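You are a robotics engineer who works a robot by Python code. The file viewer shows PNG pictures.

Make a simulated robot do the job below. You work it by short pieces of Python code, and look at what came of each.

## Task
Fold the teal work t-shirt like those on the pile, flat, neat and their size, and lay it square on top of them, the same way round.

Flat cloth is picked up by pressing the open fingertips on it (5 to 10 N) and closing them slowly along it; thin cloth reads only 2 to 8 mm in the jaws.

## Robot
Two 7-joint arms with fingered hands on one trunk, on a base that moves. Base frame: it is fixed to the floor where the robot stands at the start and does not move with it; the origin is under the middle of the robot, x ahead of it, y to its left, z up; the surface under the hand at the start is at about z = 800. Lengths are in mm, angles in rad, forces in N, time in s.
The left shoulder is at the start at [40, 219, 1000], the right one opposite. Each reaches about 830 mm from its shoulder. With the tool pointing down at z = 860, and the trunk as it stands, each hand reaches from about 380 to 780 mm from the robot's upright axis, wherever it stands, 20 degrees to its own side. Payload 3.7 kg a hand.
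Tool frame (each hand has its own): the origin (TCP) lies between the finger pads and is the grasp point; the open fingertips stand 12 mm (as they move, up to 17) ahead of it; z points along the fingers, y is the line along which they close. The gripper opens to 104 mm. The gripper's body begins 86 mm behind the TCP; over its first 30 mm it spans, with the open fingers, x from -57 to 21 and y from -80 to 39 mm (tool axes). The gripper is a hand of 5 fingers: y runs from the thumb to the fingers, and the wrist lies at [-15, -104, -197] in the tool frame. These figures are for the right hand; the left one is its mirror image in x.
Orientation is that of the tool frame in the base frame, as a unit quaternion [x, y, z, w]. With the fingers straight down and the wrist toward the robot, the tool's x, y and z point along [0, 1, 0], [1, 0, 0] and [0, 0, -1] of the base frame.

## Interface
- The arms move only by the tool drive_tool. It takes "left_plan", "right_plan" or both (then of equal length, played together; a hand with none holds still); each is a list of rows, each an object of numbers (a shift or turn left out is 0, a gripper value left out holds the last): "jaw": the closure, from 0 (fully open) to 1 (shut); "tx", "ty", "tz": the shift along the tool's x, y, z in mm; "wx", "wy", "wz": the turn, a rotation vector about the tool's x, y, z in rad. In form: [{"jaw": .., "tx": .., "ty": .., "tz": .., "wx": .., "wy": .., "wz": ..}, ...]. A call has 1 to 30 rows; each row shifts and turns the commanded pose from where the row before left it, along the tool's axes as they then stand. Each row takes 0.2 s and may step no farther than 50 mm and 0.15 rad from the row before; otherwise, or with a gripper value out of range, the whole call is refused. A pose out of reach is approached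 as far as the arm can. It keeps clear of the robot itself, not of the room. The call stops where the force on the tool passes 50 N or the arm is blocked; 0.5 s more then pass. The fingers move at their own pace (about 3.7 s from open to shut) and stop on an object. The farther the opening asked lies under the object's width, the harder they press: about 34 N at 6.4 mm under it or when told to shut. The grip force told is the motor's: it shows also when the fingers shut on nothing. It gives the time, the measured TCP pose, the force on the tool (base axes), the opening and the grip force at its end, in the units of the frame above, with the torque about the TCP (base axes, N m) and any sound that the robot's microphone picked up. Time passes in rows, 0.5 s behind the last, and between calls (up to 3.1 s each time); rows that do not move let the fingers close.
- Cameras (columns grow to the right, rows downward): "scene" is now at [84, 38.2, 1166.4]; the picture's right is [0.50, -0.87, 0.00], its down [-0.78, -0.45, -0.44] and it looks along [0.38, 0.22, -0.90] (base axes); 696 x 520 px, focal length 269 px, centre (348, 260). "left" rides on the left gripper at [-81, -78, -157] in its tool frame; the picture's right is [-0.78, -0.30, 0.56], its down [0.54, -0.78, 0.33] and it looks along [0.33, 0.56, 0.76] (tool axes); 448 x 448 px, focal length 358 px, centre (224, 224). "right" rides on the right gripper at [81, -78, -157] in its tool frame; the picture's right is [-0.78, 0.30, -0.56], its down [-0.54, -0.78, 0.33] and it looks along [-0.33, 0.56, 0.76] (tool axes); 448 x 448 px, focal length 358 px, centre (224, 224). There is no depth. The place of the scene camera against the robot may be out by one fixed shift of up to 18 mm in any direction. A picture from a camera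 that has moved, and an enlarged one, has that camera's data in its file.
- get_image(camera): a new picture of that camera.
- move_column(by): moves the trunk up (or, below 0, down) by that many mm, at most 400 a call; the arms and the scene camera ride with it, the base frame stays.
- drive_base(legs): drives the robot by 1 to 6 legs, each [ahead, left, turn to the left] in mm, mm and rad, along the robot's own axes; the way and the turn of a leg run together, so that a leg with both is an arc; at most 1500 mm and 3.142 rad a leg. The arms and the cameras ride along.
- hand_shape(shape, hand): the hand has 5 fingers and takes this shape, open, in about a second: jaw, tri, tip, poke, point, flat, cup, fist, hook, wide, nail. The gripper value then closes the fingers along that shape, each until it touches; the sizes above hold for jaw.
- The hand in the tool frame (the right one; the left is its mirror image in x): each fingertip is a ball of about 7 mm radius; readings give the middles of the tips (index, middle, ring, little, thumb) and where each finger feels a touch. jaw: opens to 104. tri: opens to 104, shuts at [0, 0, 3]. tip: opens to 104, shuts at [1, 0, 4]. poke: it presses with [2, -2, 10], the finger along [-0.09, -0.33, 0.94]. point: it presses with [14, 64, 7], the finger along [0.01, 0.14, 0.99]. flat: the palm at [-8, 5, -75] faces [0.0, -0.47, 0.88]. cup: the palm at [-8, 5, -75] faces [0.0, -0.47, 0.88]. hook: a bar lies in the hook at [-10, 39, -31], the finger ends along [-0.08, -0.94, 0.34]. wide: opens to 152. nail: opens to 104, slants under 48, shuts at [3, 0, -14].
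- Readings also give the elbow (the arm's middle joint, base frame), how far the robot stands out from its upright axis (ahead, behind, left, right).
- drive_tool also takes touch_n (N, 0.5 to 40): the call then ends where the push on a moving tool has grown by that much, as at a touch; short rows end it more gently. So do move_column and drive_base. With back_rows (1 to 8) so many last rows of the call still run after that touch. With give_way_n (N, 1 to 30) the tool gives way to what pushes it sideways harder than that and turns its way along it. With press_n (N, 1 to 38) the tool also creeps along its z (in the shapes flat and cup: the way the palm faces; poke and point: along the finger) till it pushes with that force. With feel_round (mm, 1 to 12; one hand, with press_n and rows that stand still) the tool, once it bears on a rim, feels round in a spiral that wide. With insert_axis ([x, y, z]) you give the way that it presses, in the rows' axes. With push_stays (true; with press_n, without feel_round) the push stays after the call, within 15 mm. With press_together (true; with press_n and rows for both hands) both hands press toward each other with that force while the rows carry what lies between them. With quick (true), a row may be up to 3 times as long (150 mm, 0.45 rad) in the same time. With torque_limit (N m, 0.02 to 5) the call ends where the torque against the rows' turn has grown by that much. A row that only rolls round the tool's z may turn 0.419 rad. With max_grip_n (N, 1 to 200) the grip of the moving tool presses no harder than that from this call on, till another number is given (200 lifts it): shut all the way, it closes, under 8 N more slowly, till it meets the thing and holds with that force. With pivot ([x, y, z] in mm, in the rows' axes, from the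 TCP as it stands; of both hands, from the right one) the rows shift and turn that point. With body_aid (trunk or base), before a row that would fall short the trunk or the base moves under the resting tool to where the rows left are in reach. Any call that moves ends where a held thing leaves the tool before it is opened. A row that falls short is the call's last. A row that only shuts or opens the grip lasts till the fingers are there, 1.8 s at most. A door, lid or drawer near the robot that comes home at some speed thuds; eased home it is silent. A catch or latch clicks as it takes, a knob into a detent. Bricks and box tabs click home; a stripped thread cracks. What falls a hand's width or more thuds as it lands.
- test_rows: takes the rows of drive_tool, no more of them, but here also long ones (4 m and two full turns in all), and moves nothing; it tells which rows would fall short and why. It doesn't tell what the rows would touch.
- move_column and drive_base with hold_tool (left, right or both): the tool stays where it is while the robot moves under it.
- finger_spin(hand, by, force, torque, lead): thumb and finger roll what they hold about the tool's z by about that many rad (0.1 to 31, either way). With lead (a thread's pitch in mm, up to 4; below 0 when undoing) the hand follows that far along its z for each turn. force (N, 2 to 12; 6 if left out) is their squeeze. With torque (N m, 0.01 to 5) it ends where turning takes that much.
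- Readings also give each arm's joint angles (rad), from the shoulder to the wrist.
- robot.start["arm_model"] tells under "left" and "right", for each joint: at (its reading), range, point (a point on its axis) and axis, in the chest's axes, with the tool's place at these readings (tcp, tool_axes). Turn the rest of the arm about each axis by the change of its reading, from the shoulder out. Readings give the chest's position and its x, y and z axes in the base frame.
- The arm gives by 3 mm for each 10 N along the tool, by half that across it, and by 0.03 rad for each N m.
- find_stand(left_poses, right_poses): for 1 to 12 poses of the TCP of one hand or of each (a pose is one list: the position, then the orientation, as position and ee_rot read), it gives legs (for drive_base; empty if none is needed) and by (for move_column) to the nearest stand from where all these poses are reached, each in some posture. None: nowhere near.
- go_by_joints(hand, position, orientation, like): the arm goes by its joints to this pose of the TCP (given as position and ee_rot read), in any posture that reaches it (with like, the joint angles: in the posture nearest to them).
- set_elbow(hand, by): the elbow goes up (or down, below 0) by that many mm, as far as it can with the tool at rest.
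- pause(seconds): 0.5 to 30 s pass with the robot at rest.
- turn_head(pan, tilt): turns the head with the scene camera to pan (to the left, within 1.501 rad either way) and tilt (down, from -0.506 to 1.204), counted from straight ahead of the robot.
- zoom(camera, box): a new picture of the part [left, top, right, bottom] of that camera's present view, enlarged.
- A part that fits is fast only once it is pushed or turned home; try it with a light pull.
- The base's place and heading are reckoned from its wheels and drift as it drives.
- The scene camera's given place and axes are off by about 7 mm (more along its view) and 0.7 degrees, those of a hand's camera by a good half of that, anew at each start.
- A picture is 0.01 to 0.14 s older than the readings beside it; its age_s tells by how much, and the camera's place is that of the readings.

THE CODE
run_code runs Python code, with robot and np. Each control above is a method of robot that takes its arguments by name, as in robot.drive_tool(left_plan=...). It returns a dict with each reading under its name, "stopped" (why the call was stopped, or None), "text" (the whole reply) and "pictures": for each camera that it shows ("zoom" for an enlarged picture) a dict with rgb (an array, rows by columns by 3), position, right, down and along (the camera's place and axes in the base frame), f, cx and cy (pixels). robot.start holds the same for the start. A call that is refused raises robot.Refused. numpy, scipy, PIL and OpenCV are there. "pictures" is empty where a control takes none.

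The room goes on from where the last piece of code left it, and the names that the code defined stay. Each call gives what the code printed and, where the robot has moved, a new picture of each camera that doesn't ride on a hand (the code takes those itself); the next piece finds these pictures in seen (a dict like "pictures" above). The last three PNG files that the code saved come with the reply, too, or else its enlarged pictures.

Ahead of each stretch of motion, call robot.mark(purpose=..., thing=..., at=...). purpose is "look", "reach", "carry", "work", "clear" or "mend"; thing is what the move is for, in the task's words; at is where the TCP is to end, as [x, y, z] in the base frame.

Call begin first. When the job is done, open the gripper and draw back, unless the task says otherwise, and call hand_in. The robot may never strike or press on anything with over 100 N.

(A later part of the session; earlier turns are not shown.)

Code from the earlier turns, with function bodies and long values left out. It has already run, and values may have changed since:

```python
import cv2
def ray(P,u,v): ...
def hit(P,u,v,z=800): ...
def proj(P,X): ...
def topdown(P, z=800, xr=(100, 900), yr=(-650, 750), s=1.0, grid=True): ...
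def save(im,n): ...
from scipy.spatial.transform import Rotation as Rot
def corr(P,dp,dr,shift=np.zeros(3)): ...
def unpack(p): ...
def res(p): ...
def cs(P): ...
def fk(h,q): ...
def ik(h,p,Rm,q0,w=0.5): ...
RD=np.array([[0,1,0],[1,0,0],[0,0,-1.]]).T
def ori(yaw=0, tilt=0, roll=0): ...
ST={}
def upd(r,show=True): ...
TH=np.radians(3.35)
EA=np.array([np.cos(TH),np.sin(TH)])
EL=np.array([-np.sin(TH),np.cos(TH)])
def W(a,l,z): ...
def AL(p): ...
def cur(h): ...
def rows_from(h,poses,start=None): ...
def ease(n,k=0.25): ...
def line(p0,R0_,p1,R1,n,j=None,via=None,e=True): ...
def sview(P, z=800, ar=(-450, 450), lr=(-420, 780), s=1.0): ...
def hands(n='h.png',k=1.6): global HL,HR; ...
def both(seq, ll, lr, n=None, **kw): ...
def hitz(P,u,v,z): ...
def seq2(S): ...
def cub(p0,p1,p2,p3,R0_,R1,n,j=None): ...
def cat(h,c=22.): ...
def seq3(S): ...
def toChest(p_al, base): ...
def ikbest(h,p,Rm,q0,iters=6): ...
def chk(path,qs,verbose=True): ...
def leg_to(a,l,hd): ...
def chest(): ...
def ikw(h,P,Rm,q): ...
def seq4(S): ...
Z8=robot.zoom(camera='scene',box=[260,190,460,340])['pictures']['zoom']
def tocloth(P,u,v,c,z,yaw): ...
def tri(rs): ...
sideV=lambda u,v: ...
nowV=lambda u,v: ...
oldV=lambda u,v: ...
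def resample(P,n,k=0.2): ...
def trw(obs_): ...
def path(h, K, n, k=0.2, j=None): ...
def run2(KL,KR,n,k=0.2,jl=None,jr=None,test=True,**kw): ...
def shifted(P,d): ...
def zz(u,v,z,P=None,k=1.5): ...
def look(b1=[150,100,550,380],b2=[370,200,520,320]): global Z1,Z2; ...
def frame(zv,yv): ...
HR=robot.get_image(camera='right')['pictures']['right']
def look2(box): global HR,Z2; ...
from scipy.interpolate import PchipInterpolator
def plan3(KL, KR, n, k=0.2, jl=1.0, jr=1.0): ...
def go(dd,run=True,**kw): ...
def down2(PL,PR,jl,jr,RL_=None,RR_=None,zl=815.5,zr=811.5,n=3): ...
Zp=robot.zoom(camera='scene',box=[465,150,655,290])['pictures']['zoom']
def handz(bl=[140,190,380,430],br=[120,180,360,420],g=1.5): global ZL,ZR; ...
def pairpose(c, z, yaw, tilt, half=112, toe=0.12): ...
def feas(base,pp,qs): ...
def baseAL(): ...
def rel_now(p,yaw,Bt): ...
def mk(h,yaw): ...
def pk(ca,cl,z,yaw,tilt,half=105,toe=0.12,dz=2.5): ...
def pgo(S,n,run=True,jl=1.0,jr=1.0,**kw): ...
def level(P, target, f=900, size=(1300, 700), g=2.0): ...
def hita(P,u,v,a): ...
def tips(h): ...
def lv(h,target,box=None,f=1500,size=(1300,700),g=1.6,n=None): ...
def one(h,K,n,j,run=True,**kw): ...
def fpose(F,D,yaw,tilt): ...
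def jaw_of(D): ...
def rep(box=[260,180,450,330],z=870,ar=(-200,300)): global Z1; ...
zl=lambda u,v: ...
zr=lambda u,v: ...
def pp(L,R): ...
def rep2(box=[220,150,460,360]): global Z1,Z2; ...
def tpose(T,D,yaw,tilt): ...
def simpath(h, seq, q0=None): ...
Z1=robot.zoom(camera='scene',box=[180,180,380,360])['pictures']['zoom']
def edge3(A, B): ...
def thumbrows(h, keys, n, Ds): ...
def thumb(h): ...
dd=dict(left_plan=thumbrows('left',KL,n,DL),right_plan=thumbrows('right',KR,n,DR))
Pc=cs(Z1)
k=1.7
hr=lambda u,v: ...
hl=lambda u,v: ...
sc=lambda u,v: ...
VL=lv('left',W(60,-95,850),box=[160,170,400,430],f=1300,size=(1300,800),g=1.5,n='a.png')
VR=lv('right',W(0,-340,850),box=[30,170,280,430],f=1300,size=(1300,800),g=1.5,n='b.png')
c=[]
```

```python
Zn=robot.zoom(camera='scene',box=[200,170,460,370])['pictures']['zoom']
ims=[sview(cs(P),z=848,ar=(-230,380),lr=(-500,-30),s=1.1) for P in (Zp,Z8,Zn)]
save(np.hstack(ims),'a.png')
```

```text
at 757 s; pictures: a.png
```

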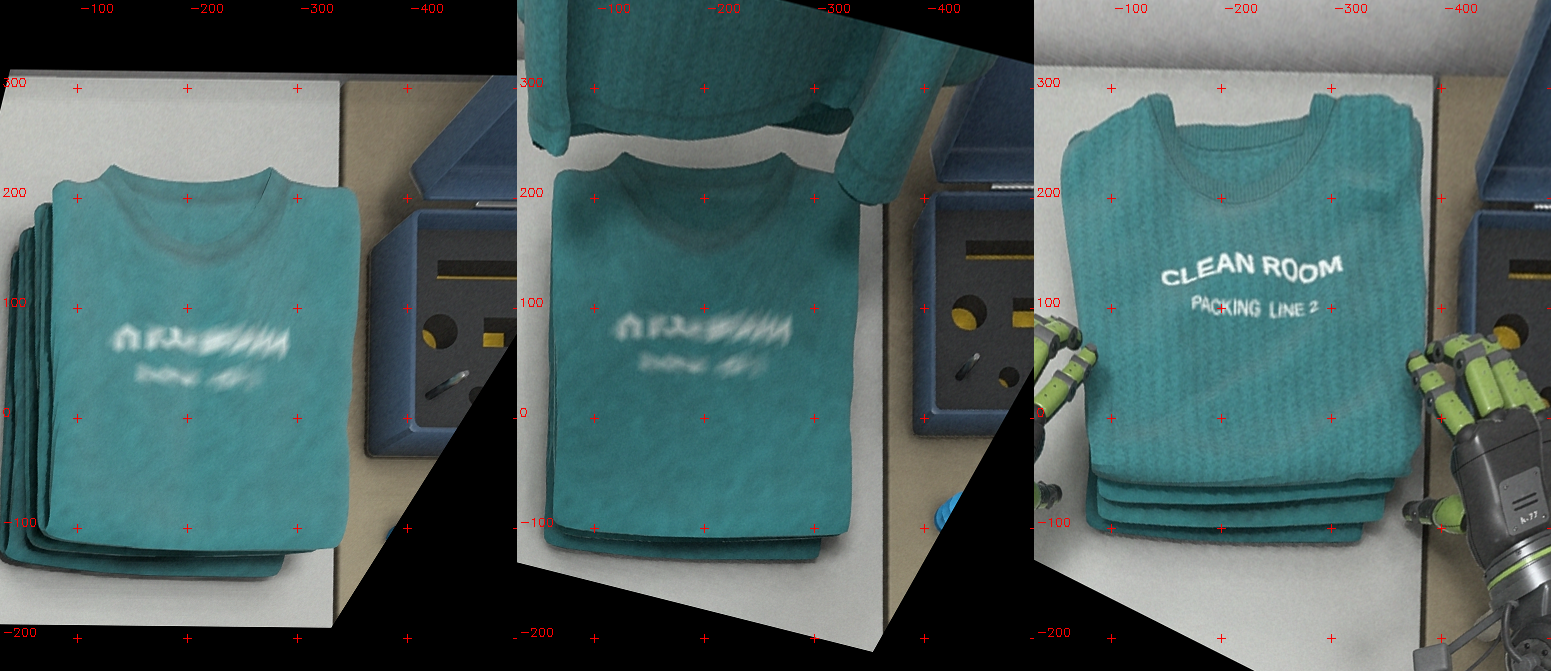

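```python
robot.mark(purpose='mend',thing='pile of shirts, back to its place',at=[float(x) for x in W(-52,-78,863)])
F0={h:np.array(ST[h+'_wrist_force']) for h in('left','right')}
def dF(h): 
    f=np.array(ST[h+'_wrist_force'])-F0[h]; return np.r_[f[:2]@EA,f[:2]@EL,f[2]].round(1)
def thumbs2(KL,KR,n,**kw):
    TL,TR=thumb('left'),thumb('right')
    def yt(h):
        e=Rot.from_matrix(cur(h)[1]@RD.T).as_euler('ZXY'); return e[0]-TH,-e[2]
    def rows(h,T,K):
        off=np.array(ST[h+'_fingertips'][4]); keys=np.array([(0,*T,*yt(h))]+list(K),float); f=PchipInterpolator(keys[:,0],keys[:,1:]); out=[]
        for i in range(1,n+1):
            x=f(min(i,keys[-1,0])); R=ori(TH+x[3],x[4],0); out.append((W(*x[:3])-R@off,R,None))
        return rows_from(h,out)
    return go(dict(left_plan=rows('left',TL,KL),right_plan=rows('right',TR,KR)),**kw)
print(ST['left_fingertips'],ST['right_fingertips'])
thumbs2([(3,-50,-58,816,-0.55,0.9),(9,-50,-66,816,-0.55,0.9)],[(3,-70,-362,813,0.42,0.9),(9,-70,-345,813,0.42,0.9)],9,touch_n=7)
print(thumb('left').round(),thumb('right').round(),dF('left'),dF('right'))
rep2([180,180,380,360])
```

```text
[[-4.6, 54.4, 4.8], [11.7, 58.8, 4.0], [26.8, 59.8, -0.1], [42.7, 54.8, -16.8], [-0.1, -59.3, 2.5]] [[5.7, 58.9, 3.9], [-10.9, 59.1, 4.3], [-26.5, 60.0, -0.4], [-43.2, 57.1, -19.0], [0.6, -60.0, 2.2]]
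t 759.4 stopped None base [2.4, -293.4, -0.152] chest z 1212.4
  left [485.3, -262.8, 864.4] yaw/roll/tilt [-0.497  0.003  0.892] F [-0.9, 3.6, 1.8] w 99.0 g 0.1 q [-0.15, 0.414, -0.454, 1.923, -0.998, -0.206, 1.29]
  right [482.6, -512.1, 861.1] yaw/roll/tilt [ 0.48  -0.001  0.9  ] F [-1.6, -3.0, -0.5] w 104.0 g 0.1 q [0.525, 0.934, -1.244, 1.696, -1.815, -0.457, 2.742]
  extra {'left_touch': [None, None, None, None, [-3.7, -56.9, 0.8]], 'right_touch': [None, None, None, None, [4.6, -57.5, -2.4]], "left joints allow a turn about the tool's z of": [5.061, -0.873], "right joints allow a turn about the tool's z of": [3.491, -1.745], 'stops so far': 1}
[-50. -64. 818.] [ -70. -349.  812.] [0.8 3.2 0.7] [-1.  -2.9 -0.4]
at 759 s; pictures: scene, h.png, z.png, z2.png
```

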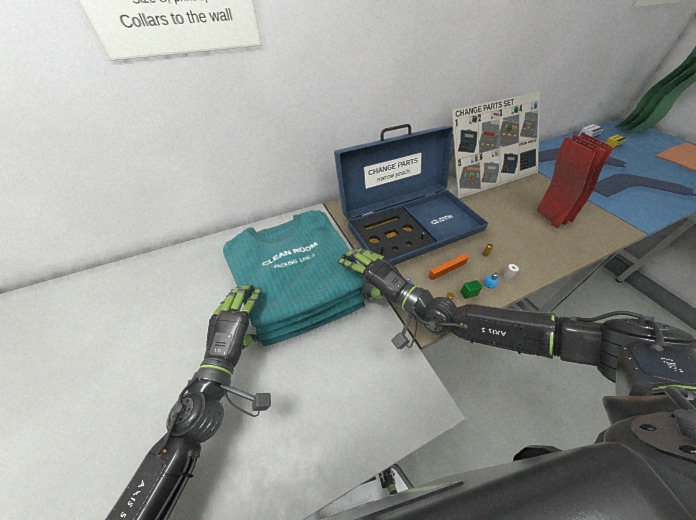

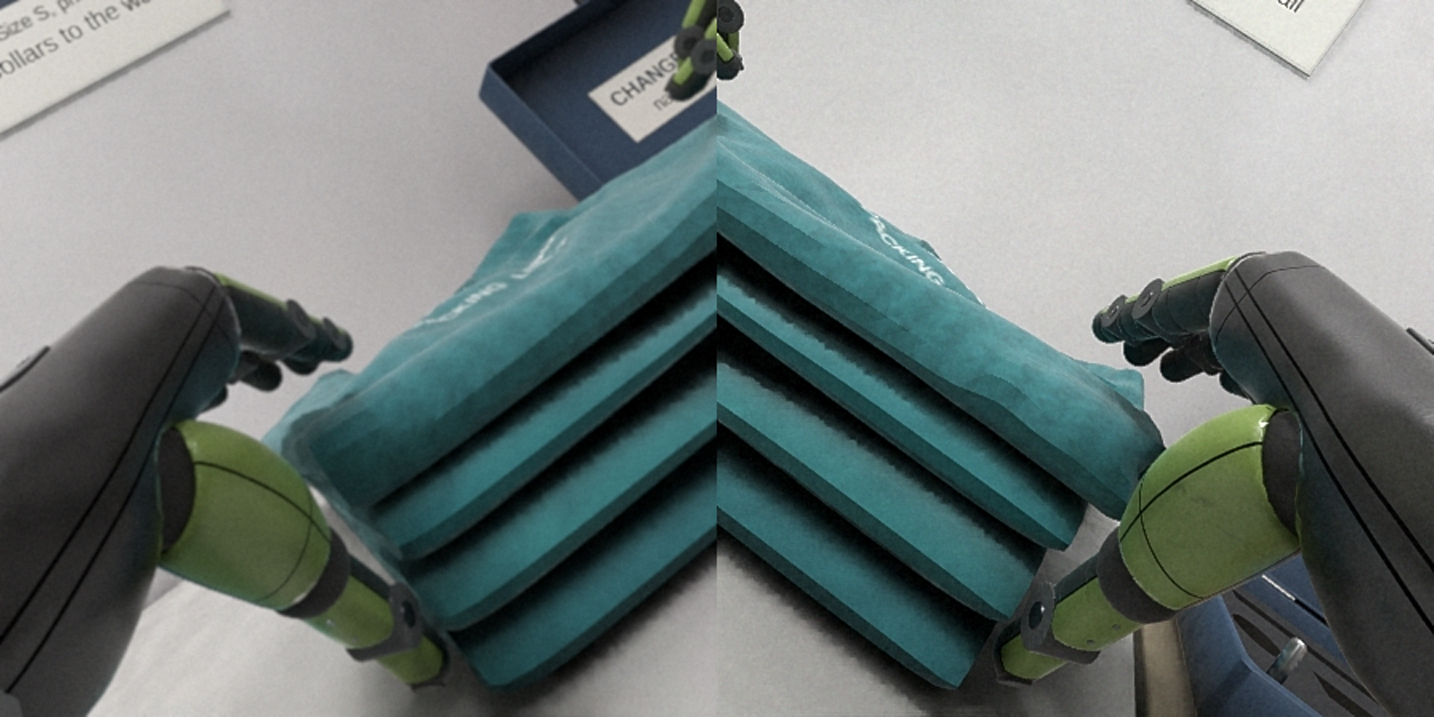

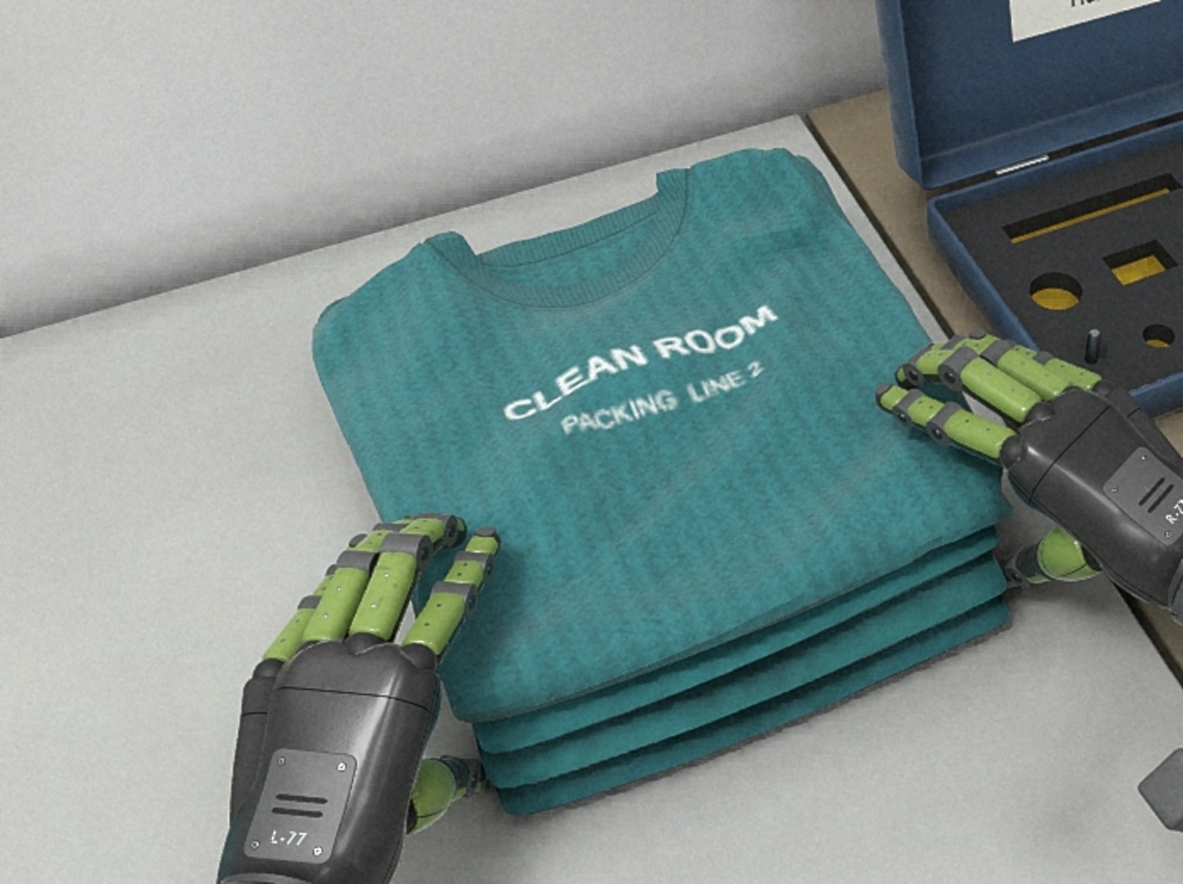

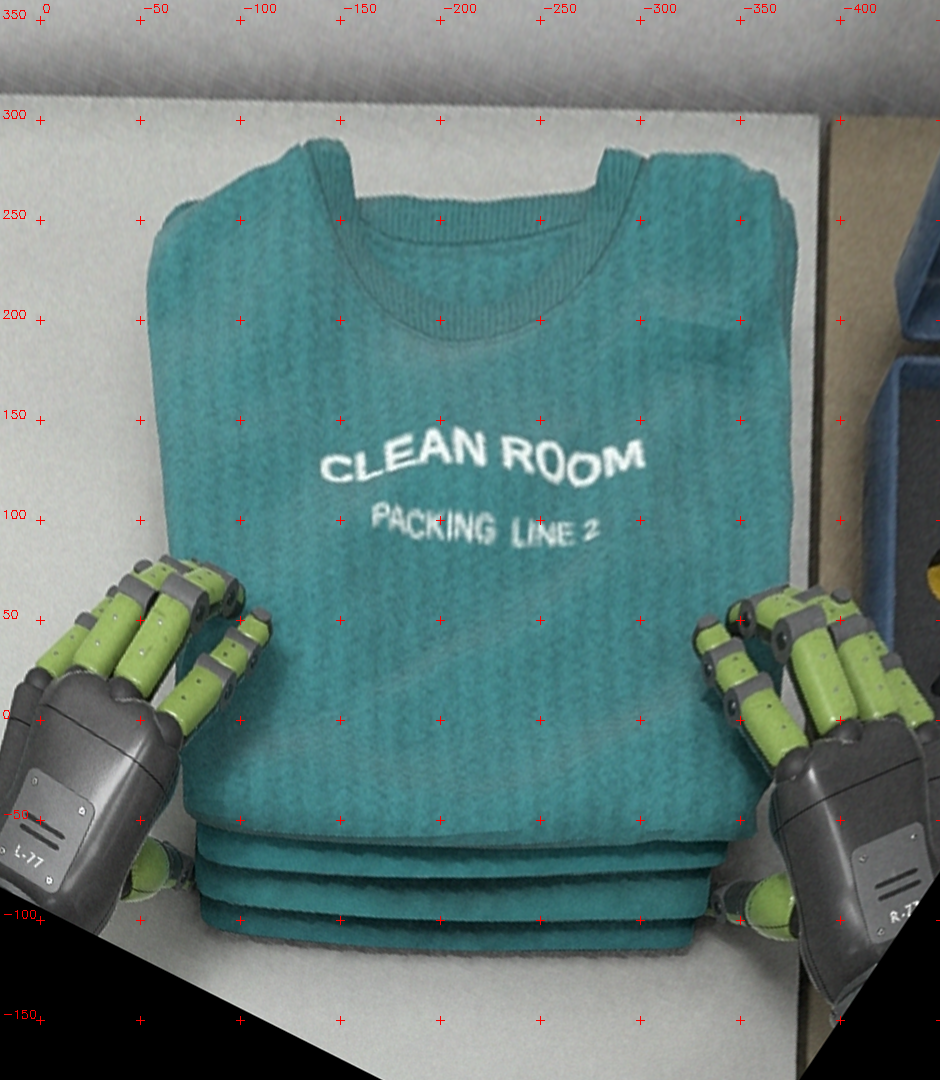

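```python
TL,TR=thumb('left'),thumb('right')
thumbs2([(2,TL[0],TL[1]-3.5,TL[2]-1,-0.555,0.892),(3,TL[0]-1,TL[1]-3.5,TL[2]-1,-0.555,0.892),(12,TL[0]-38,TL[1],TL[2]-1,-0.555,0.892)],
        [(2,TR[0],TR[1]+3.5,TR[2],0.422,0.9),(3,TR[0]-1,TR[1]+3.5,TR[2],0.422,0.9),(12,TR[0]-38,TR[1]+7,TR[2],0.422,0.9)],12,touch_n=18)
print(thumb('left').round(),thumb('right').round(),dF('left'),dF('right'),ST['left_elbow'])
rep2([180,180,380,360])
```

```text
t 762.4 stopped None base [2.4, -293.5, -0.152] chest z 1212.0
  left [448.2, -261.6, 862.7] yaw/roll/tilt [-0.501  0.009  0.894] F [-0.5, 8.7, 2.1] w 103.0 g 0.0 q [-0.284, 0.375, -0.408, 2.002, -1.1, -0.168, 1.306]
  right [444.7, -510.0, 861.8] yaw/roll/tilt [ 0.485 -0.01   0.897] F [-0.7, -8.3, -1.1] w 103.4 g 0.0 q [0.442, 1.005, -1.232, 1.812, -1.775, -0.496, 2.649]
  extra {'left_touch': [None, None, None, None, [-5.6, -56.2, -2.1]], 'right_touch': [None, None, None, None, [4.4, -54.6, -5.2]], "left joints allow a turn about the tool's z of": [2.094, -0.698], "right joints allow a turn about the tool's z of": [3.316, -1.047], 'stops so far': 1}
[-87. -61. 815.] [-107. -343.  815.] [1.5 8.2 1. ] [-0.4 -8.3 -1. ] [29.2, 33.9, 920.9]
at 763 s; pictures: scene, h.png, z.png, z2.png
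```

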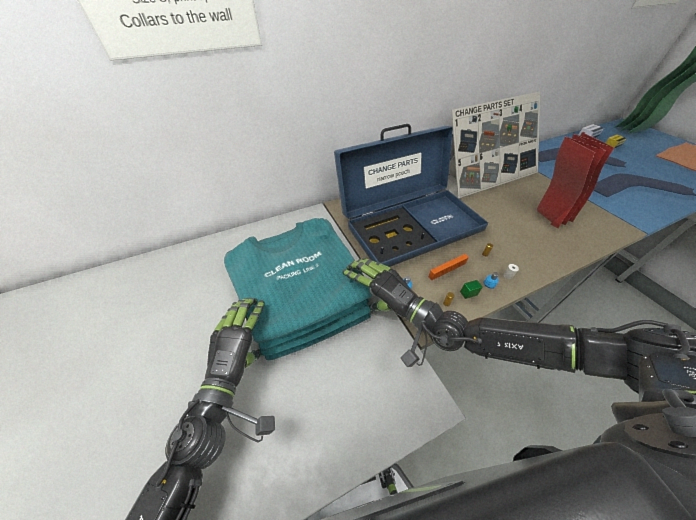

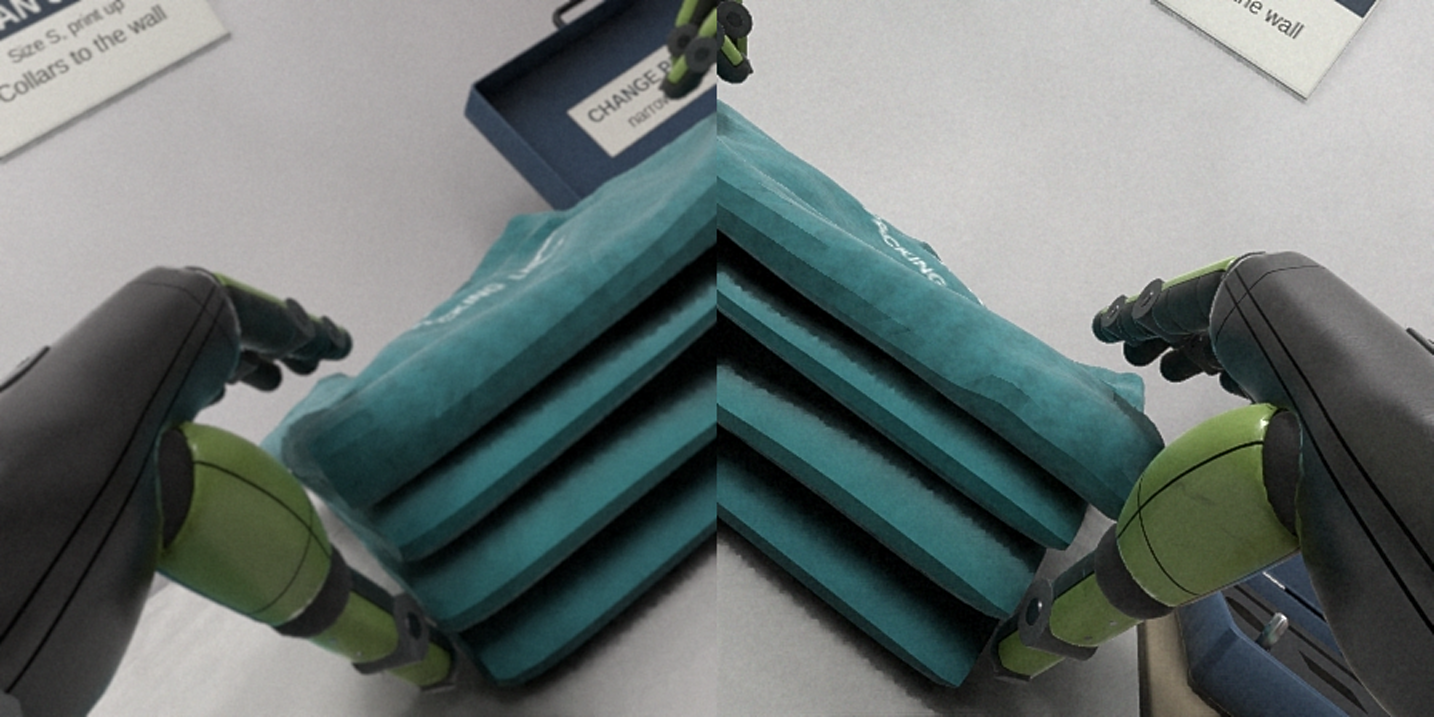

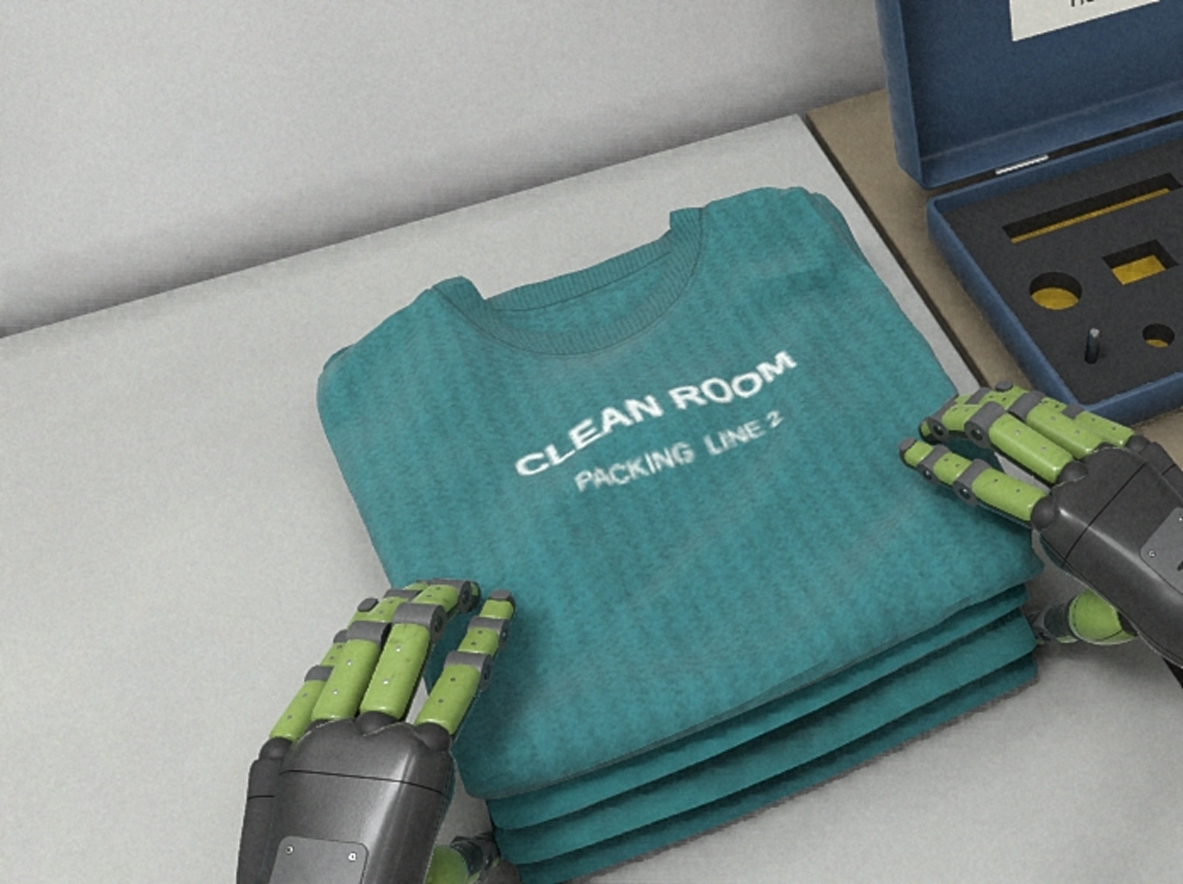

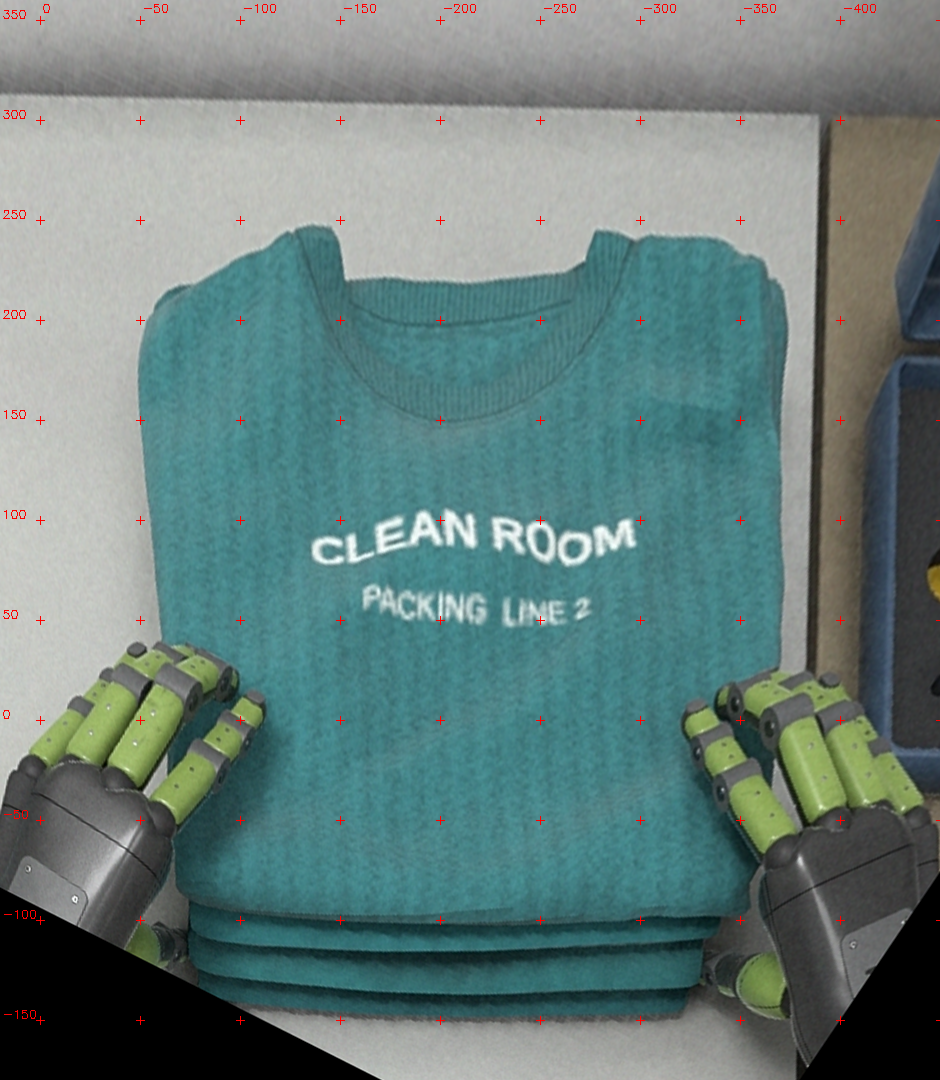

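```python
robot.mark(purpose='clear',thing='pile of shirts',at=[float(x) for x in W(-30,0,875)])
TL,TR=thumb('left'),thumb('right')
KL=[(3,TL[0],TL[1]+18,TL[2]+2,-0.56,0.9),(10,-50,30,826,-0.85,0.92)]
KR=[(3,TR[0],TR[1]-18,TR[2]+3,0.42,0.9),(6,-100,-385,838,0.5,0.9),(10,-75,-410,868,0.68,0.95)]
thumbs2(KL,KR,10)
print(thumb('left').round(),thumb('right').round(),ST['left_elbow'],ST['right_elbow'])
VL=lv('left',W(80,-70,855),box=[170,150,430,410],f=1700,size=(1300,650),g=1.4,n='a.png')
VR=lv('right',W(80,-355,860),box=[30,150,290,410],f=1700,size=(1300,650),g=1.4,n='b.png')
print(AL(VL['position']),VL['position'][2],AL(VR['position']),VR['position'][2])
Z1=robot.zoom(camera='scene',box=[190,195,400,375])['pictures']['zoom']; save(cv2.resize(Z1['rgb'],None,fx=1.7,fy=1.7,interpolation=cv2.INTER_CUBIC),'z.png')
```

```text
max step 13.5 0.068 right hand would fall short: row 7, 8, 9, 10 (row 7: joint 7 at its end (1 is at the shoulder); short by 5.0 mm and 0.017 rad; another posture of the arm reaches the last pose; with body_aid the robot looks for a place from which the rows are in reach)
left fingertips at the last pose, as now bent (base frame): [[493.0, -210.0, 915.0], [507.0, -199.0, 918.0], [516.0, -185.0, 921.0], [515.0, -162.0, 928.0], [445.0, -157.0, 825.0]]
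right fingertips at the last pose, as now bent (base frame): [[496.0, -539.0, 962.0], [508.0, -551.0, 962.0], [517.0, -565.0, 965.0], [515.0, -588.0, 973.0], [448.0, -590.0, 866.0]]
[-87. -61. 815.] [-107. -343.  815.] [29.2, 33.9, 920.9] [56.0, -784.0, 1047.9]
[-245.019  -58.182] 900.5 [-264.955 -323.47 ] 898.8
at 763 s; pictures: scene, a.png, b.png, z.png
```

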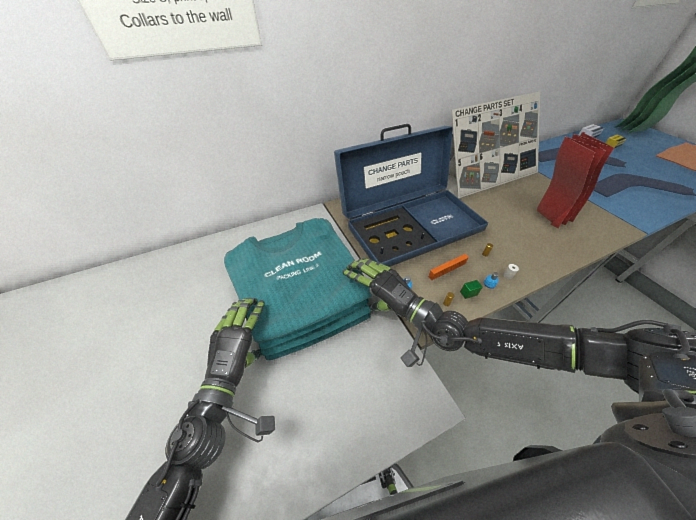

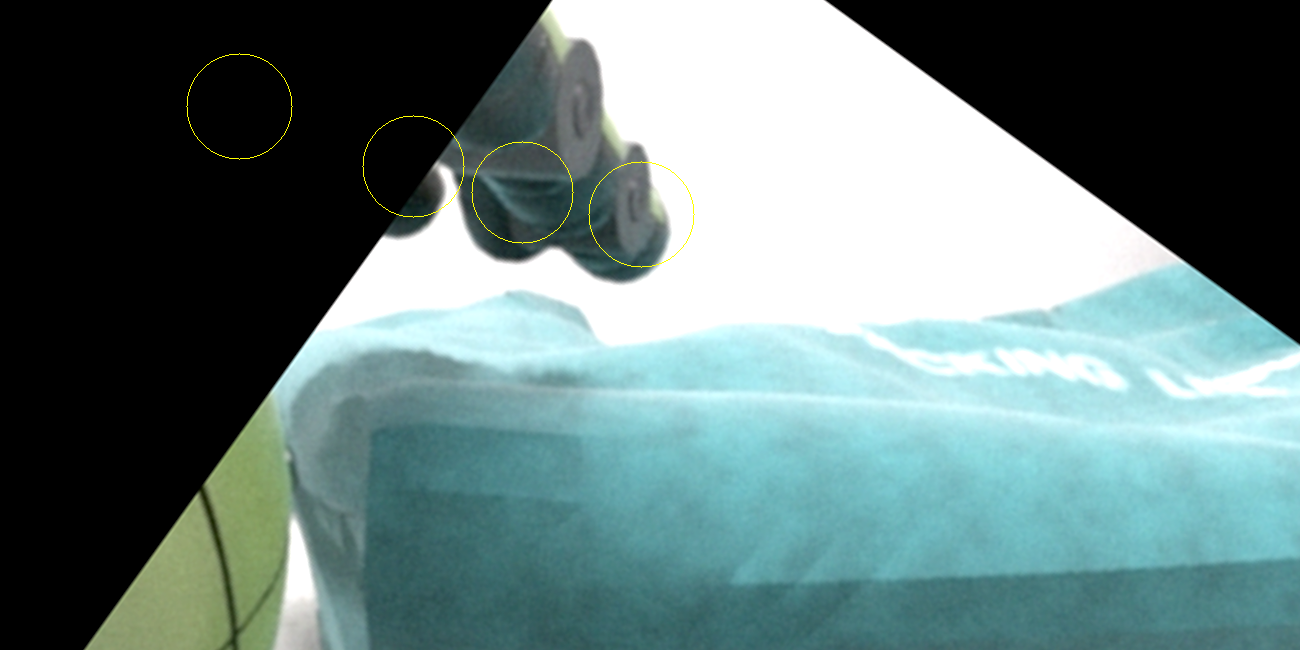

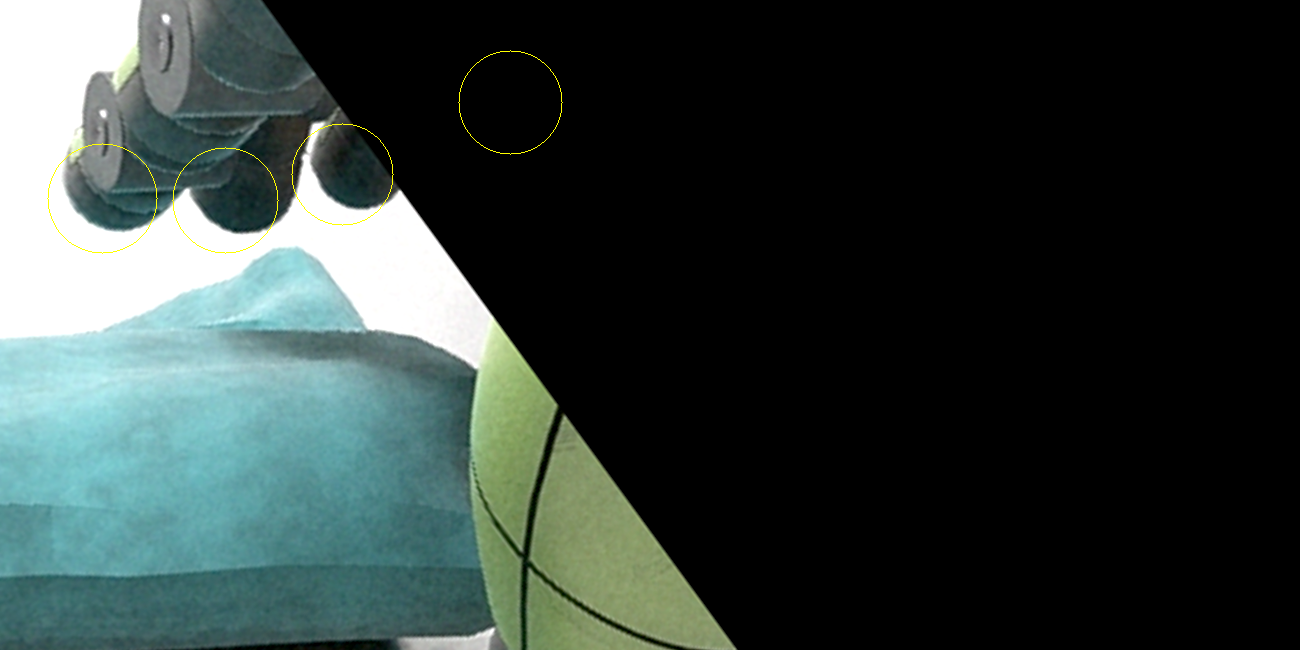

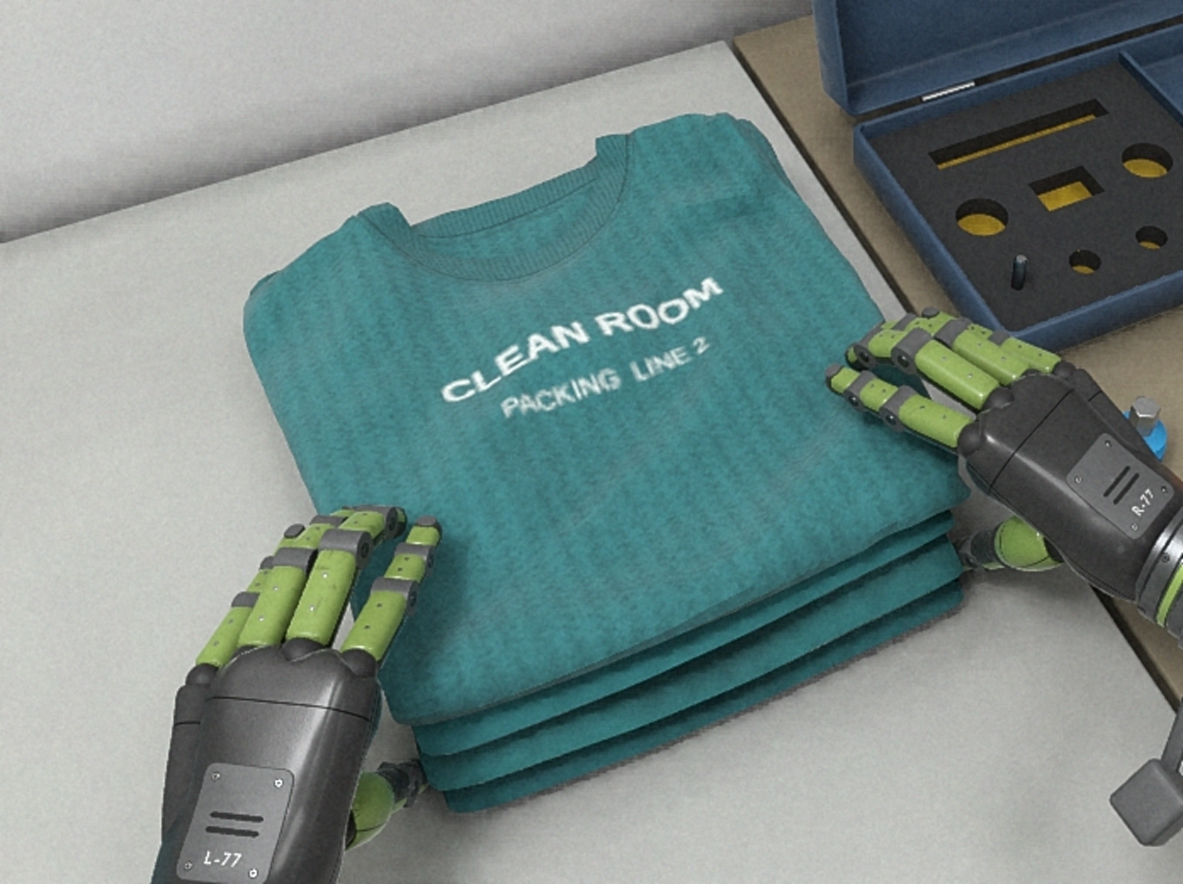

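```python
def tst(KL,KR,n):
    import io,contextlib
    b=io.StringIO()
    with contextlib.redirect_stdout(b): thumbs2(KL,KR,n,run=False)
    return b.getvalue().split('\n')[0][:200]
for fin in [(-80,-425,872,0.55,0.8),(-90,-425,872,0.45,0.85),(-100,-425,872,0.6,0.75),(-80,-425,872,0.35,0.9)]:
    KR=[(3,TR[0],TR[1]-18,TR[2]+3,0.42,0.9),(6,-102,-385,842,0.43,0.87),(10,*fin)]
    print(fin,tst(KL,KR,10))
```

```text
(-80, -425, 872, 0.55, 0.8) max step 13.5 0.068 right hand would fall short: row 10 (row 10: joint 3, 7 at its end (1 is at the shoulder); short by 8.0 mm and 0.035 rad; another posture of the arm reaches the last pose; with bod
(-90, -425, 872, 0.45, 0.85) max step 13.5 0.068 every row is in reach
(-100, -425, 872, 0.6, 0.75) max step 13.5 0.073 right hand would fall short: row 9, 10 (row 9: joint 7 at its end (1 is at the shoulder); short by 7.0 mm and 0.052 rad; another posture of the arm reaches the last pose; with body
(-80, -425, 872, 0.35, 0.9) max step 16.1 0.068 every row is in reach
at 763 s; pictures: scene
```

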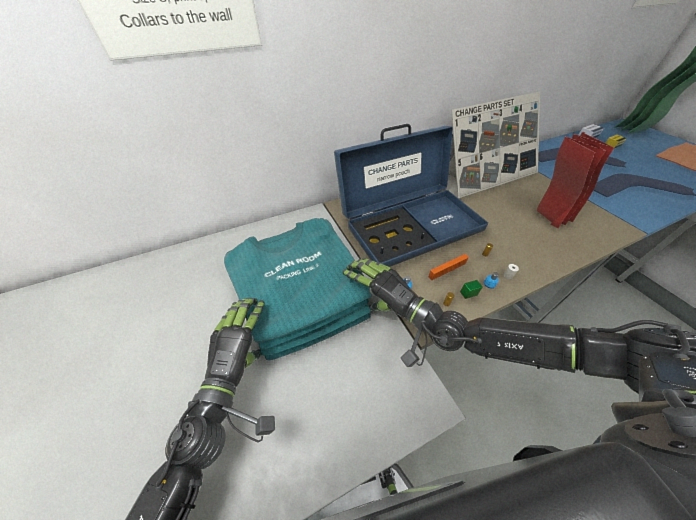

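```python
KR=[(3,TR[0],TR[1]-18,TR[2]+3,0.42,0.9),(6,-102,-385,844,0.43,0.87),(10,-90,-425,874,0.45,0.85)]
thumbs2(KL,KR,10)
print(thumb('left').round(),thumb('right').round(),ST['left_elbow'],ST['right_elbow'])
VL=lv('left',W(80,-70,855),box=[170,150,430,410],f=1700,size=(1300,650),g=1.4,n='a.png')
VR=lv('right',W(80,-355,860),box=[30,190,290,448],f=1700,size=(1300,650),g=1.4,n='b.png')
print(AL(VL['position']),VL['position'][2],AL(VR['position']),VR['position'][2])
Z1=robot.zoom(camera='scene',box=[190,195,400,375])['pictures']['zoom']; save(sview(cs(Z1),z=870,ar=(-180,300),lr=(-450,20),s=2.0),'z.png')
```

```text
t 765.3 stopped None base [2.4, -293.4, -0.152] chest z 1212.1
  left [472.0, -179.5, 873.6] yaw/roll/tilt [-0.782 -0.013  0.931] F [-1.6, 0.2, 1.0] w 99.0 g 0.1 q [-0.264, 0.524, -0.077, 1.848, -0.949, 0.433, 1.435]
  right [467.3, -587.8, 918.1] yaw/roll/tilt [0.5   0.011 0.858] F [-0.7, 0.1, 0.0] w 103.8 g 0.1 q [1.087, 1.204, -1.824, 1.799, -1.789, -0.567, 3.012]
  extra {"left joints allow a turn about the tool's z of": [4.014, -2.967], "right joints allow a turn about the tool's z of": [3.142, 0.0], 'stops so far': 1}
[-51.  25. 826.] [ -91. -421.  872.] [50.0, 80.1, 941.9] [80.1, -819.9, 1147.0]
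[-203.129   75.599] 906.6 [-245.107 -405.37 ] 963.4
at 765 s; pictures: scene, a.png, b.png, z.png
```

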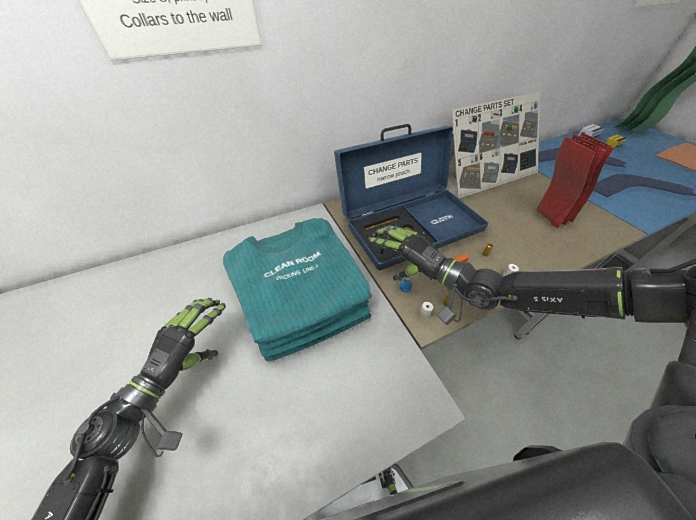

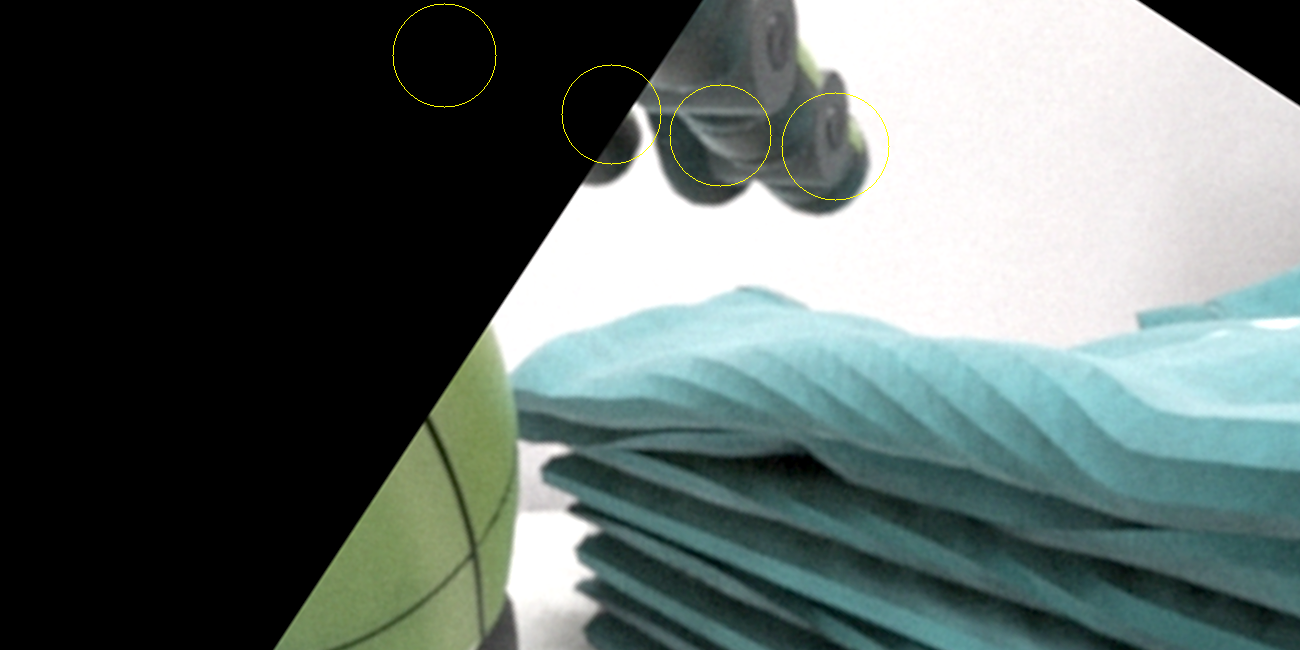

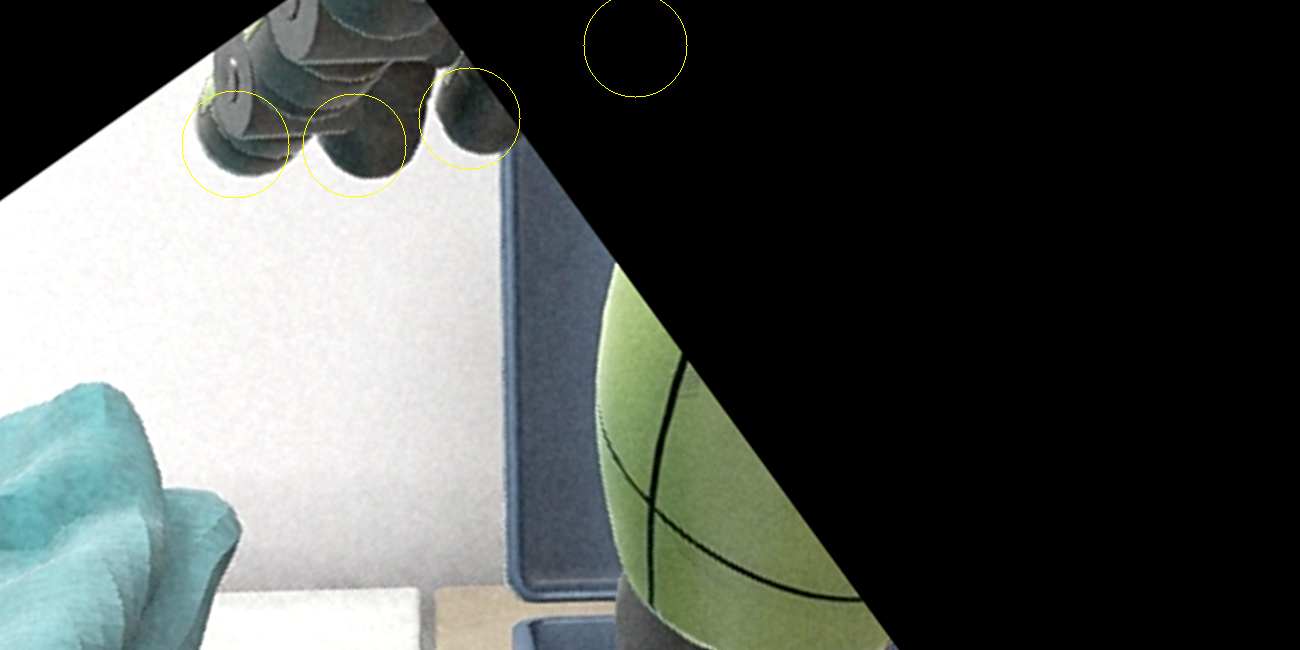

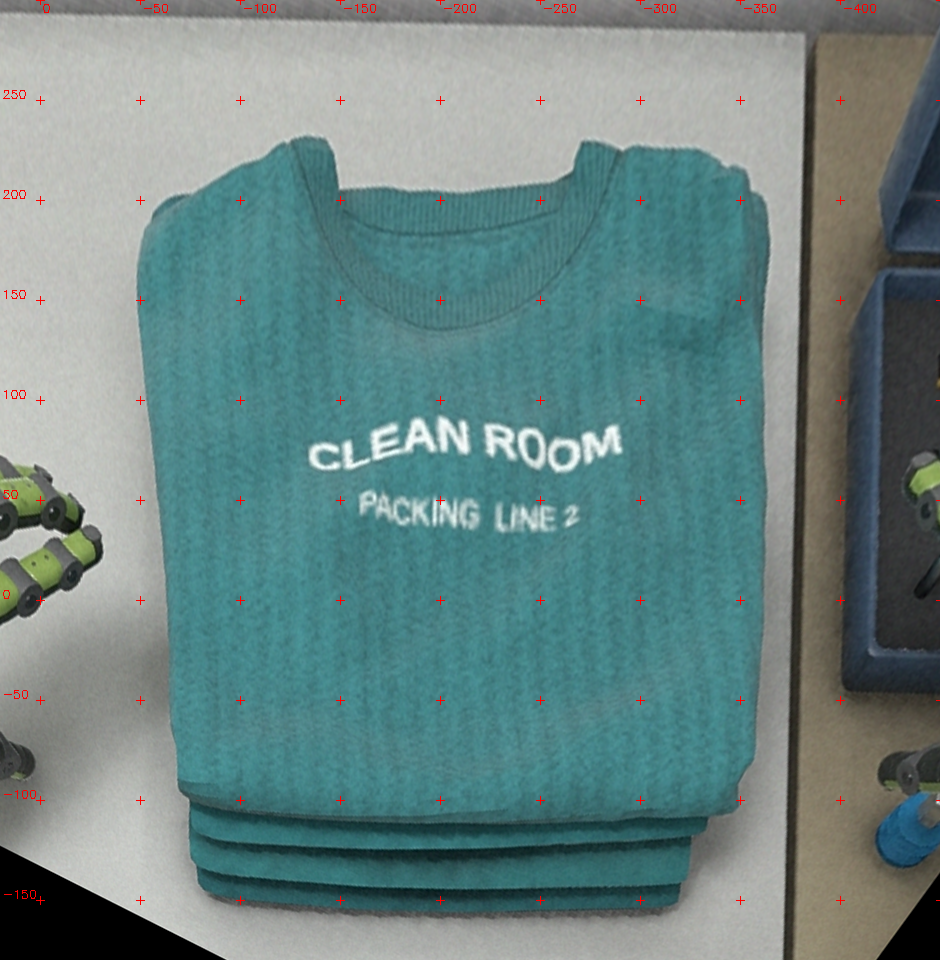

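```python
VL=lv('left',W(20,-90,850),box=[180,160,448,428],f=1500,size=(1400,700),g=1.5,n='a.png')
VR=lv('right',W(0,-330,855),box=[0,190,258,448],f=1500,size=(1400,900),g=1.5,n='b.png')
hands()
```

```text
at 765 s; pictures: a.png, b.png, h.png
```

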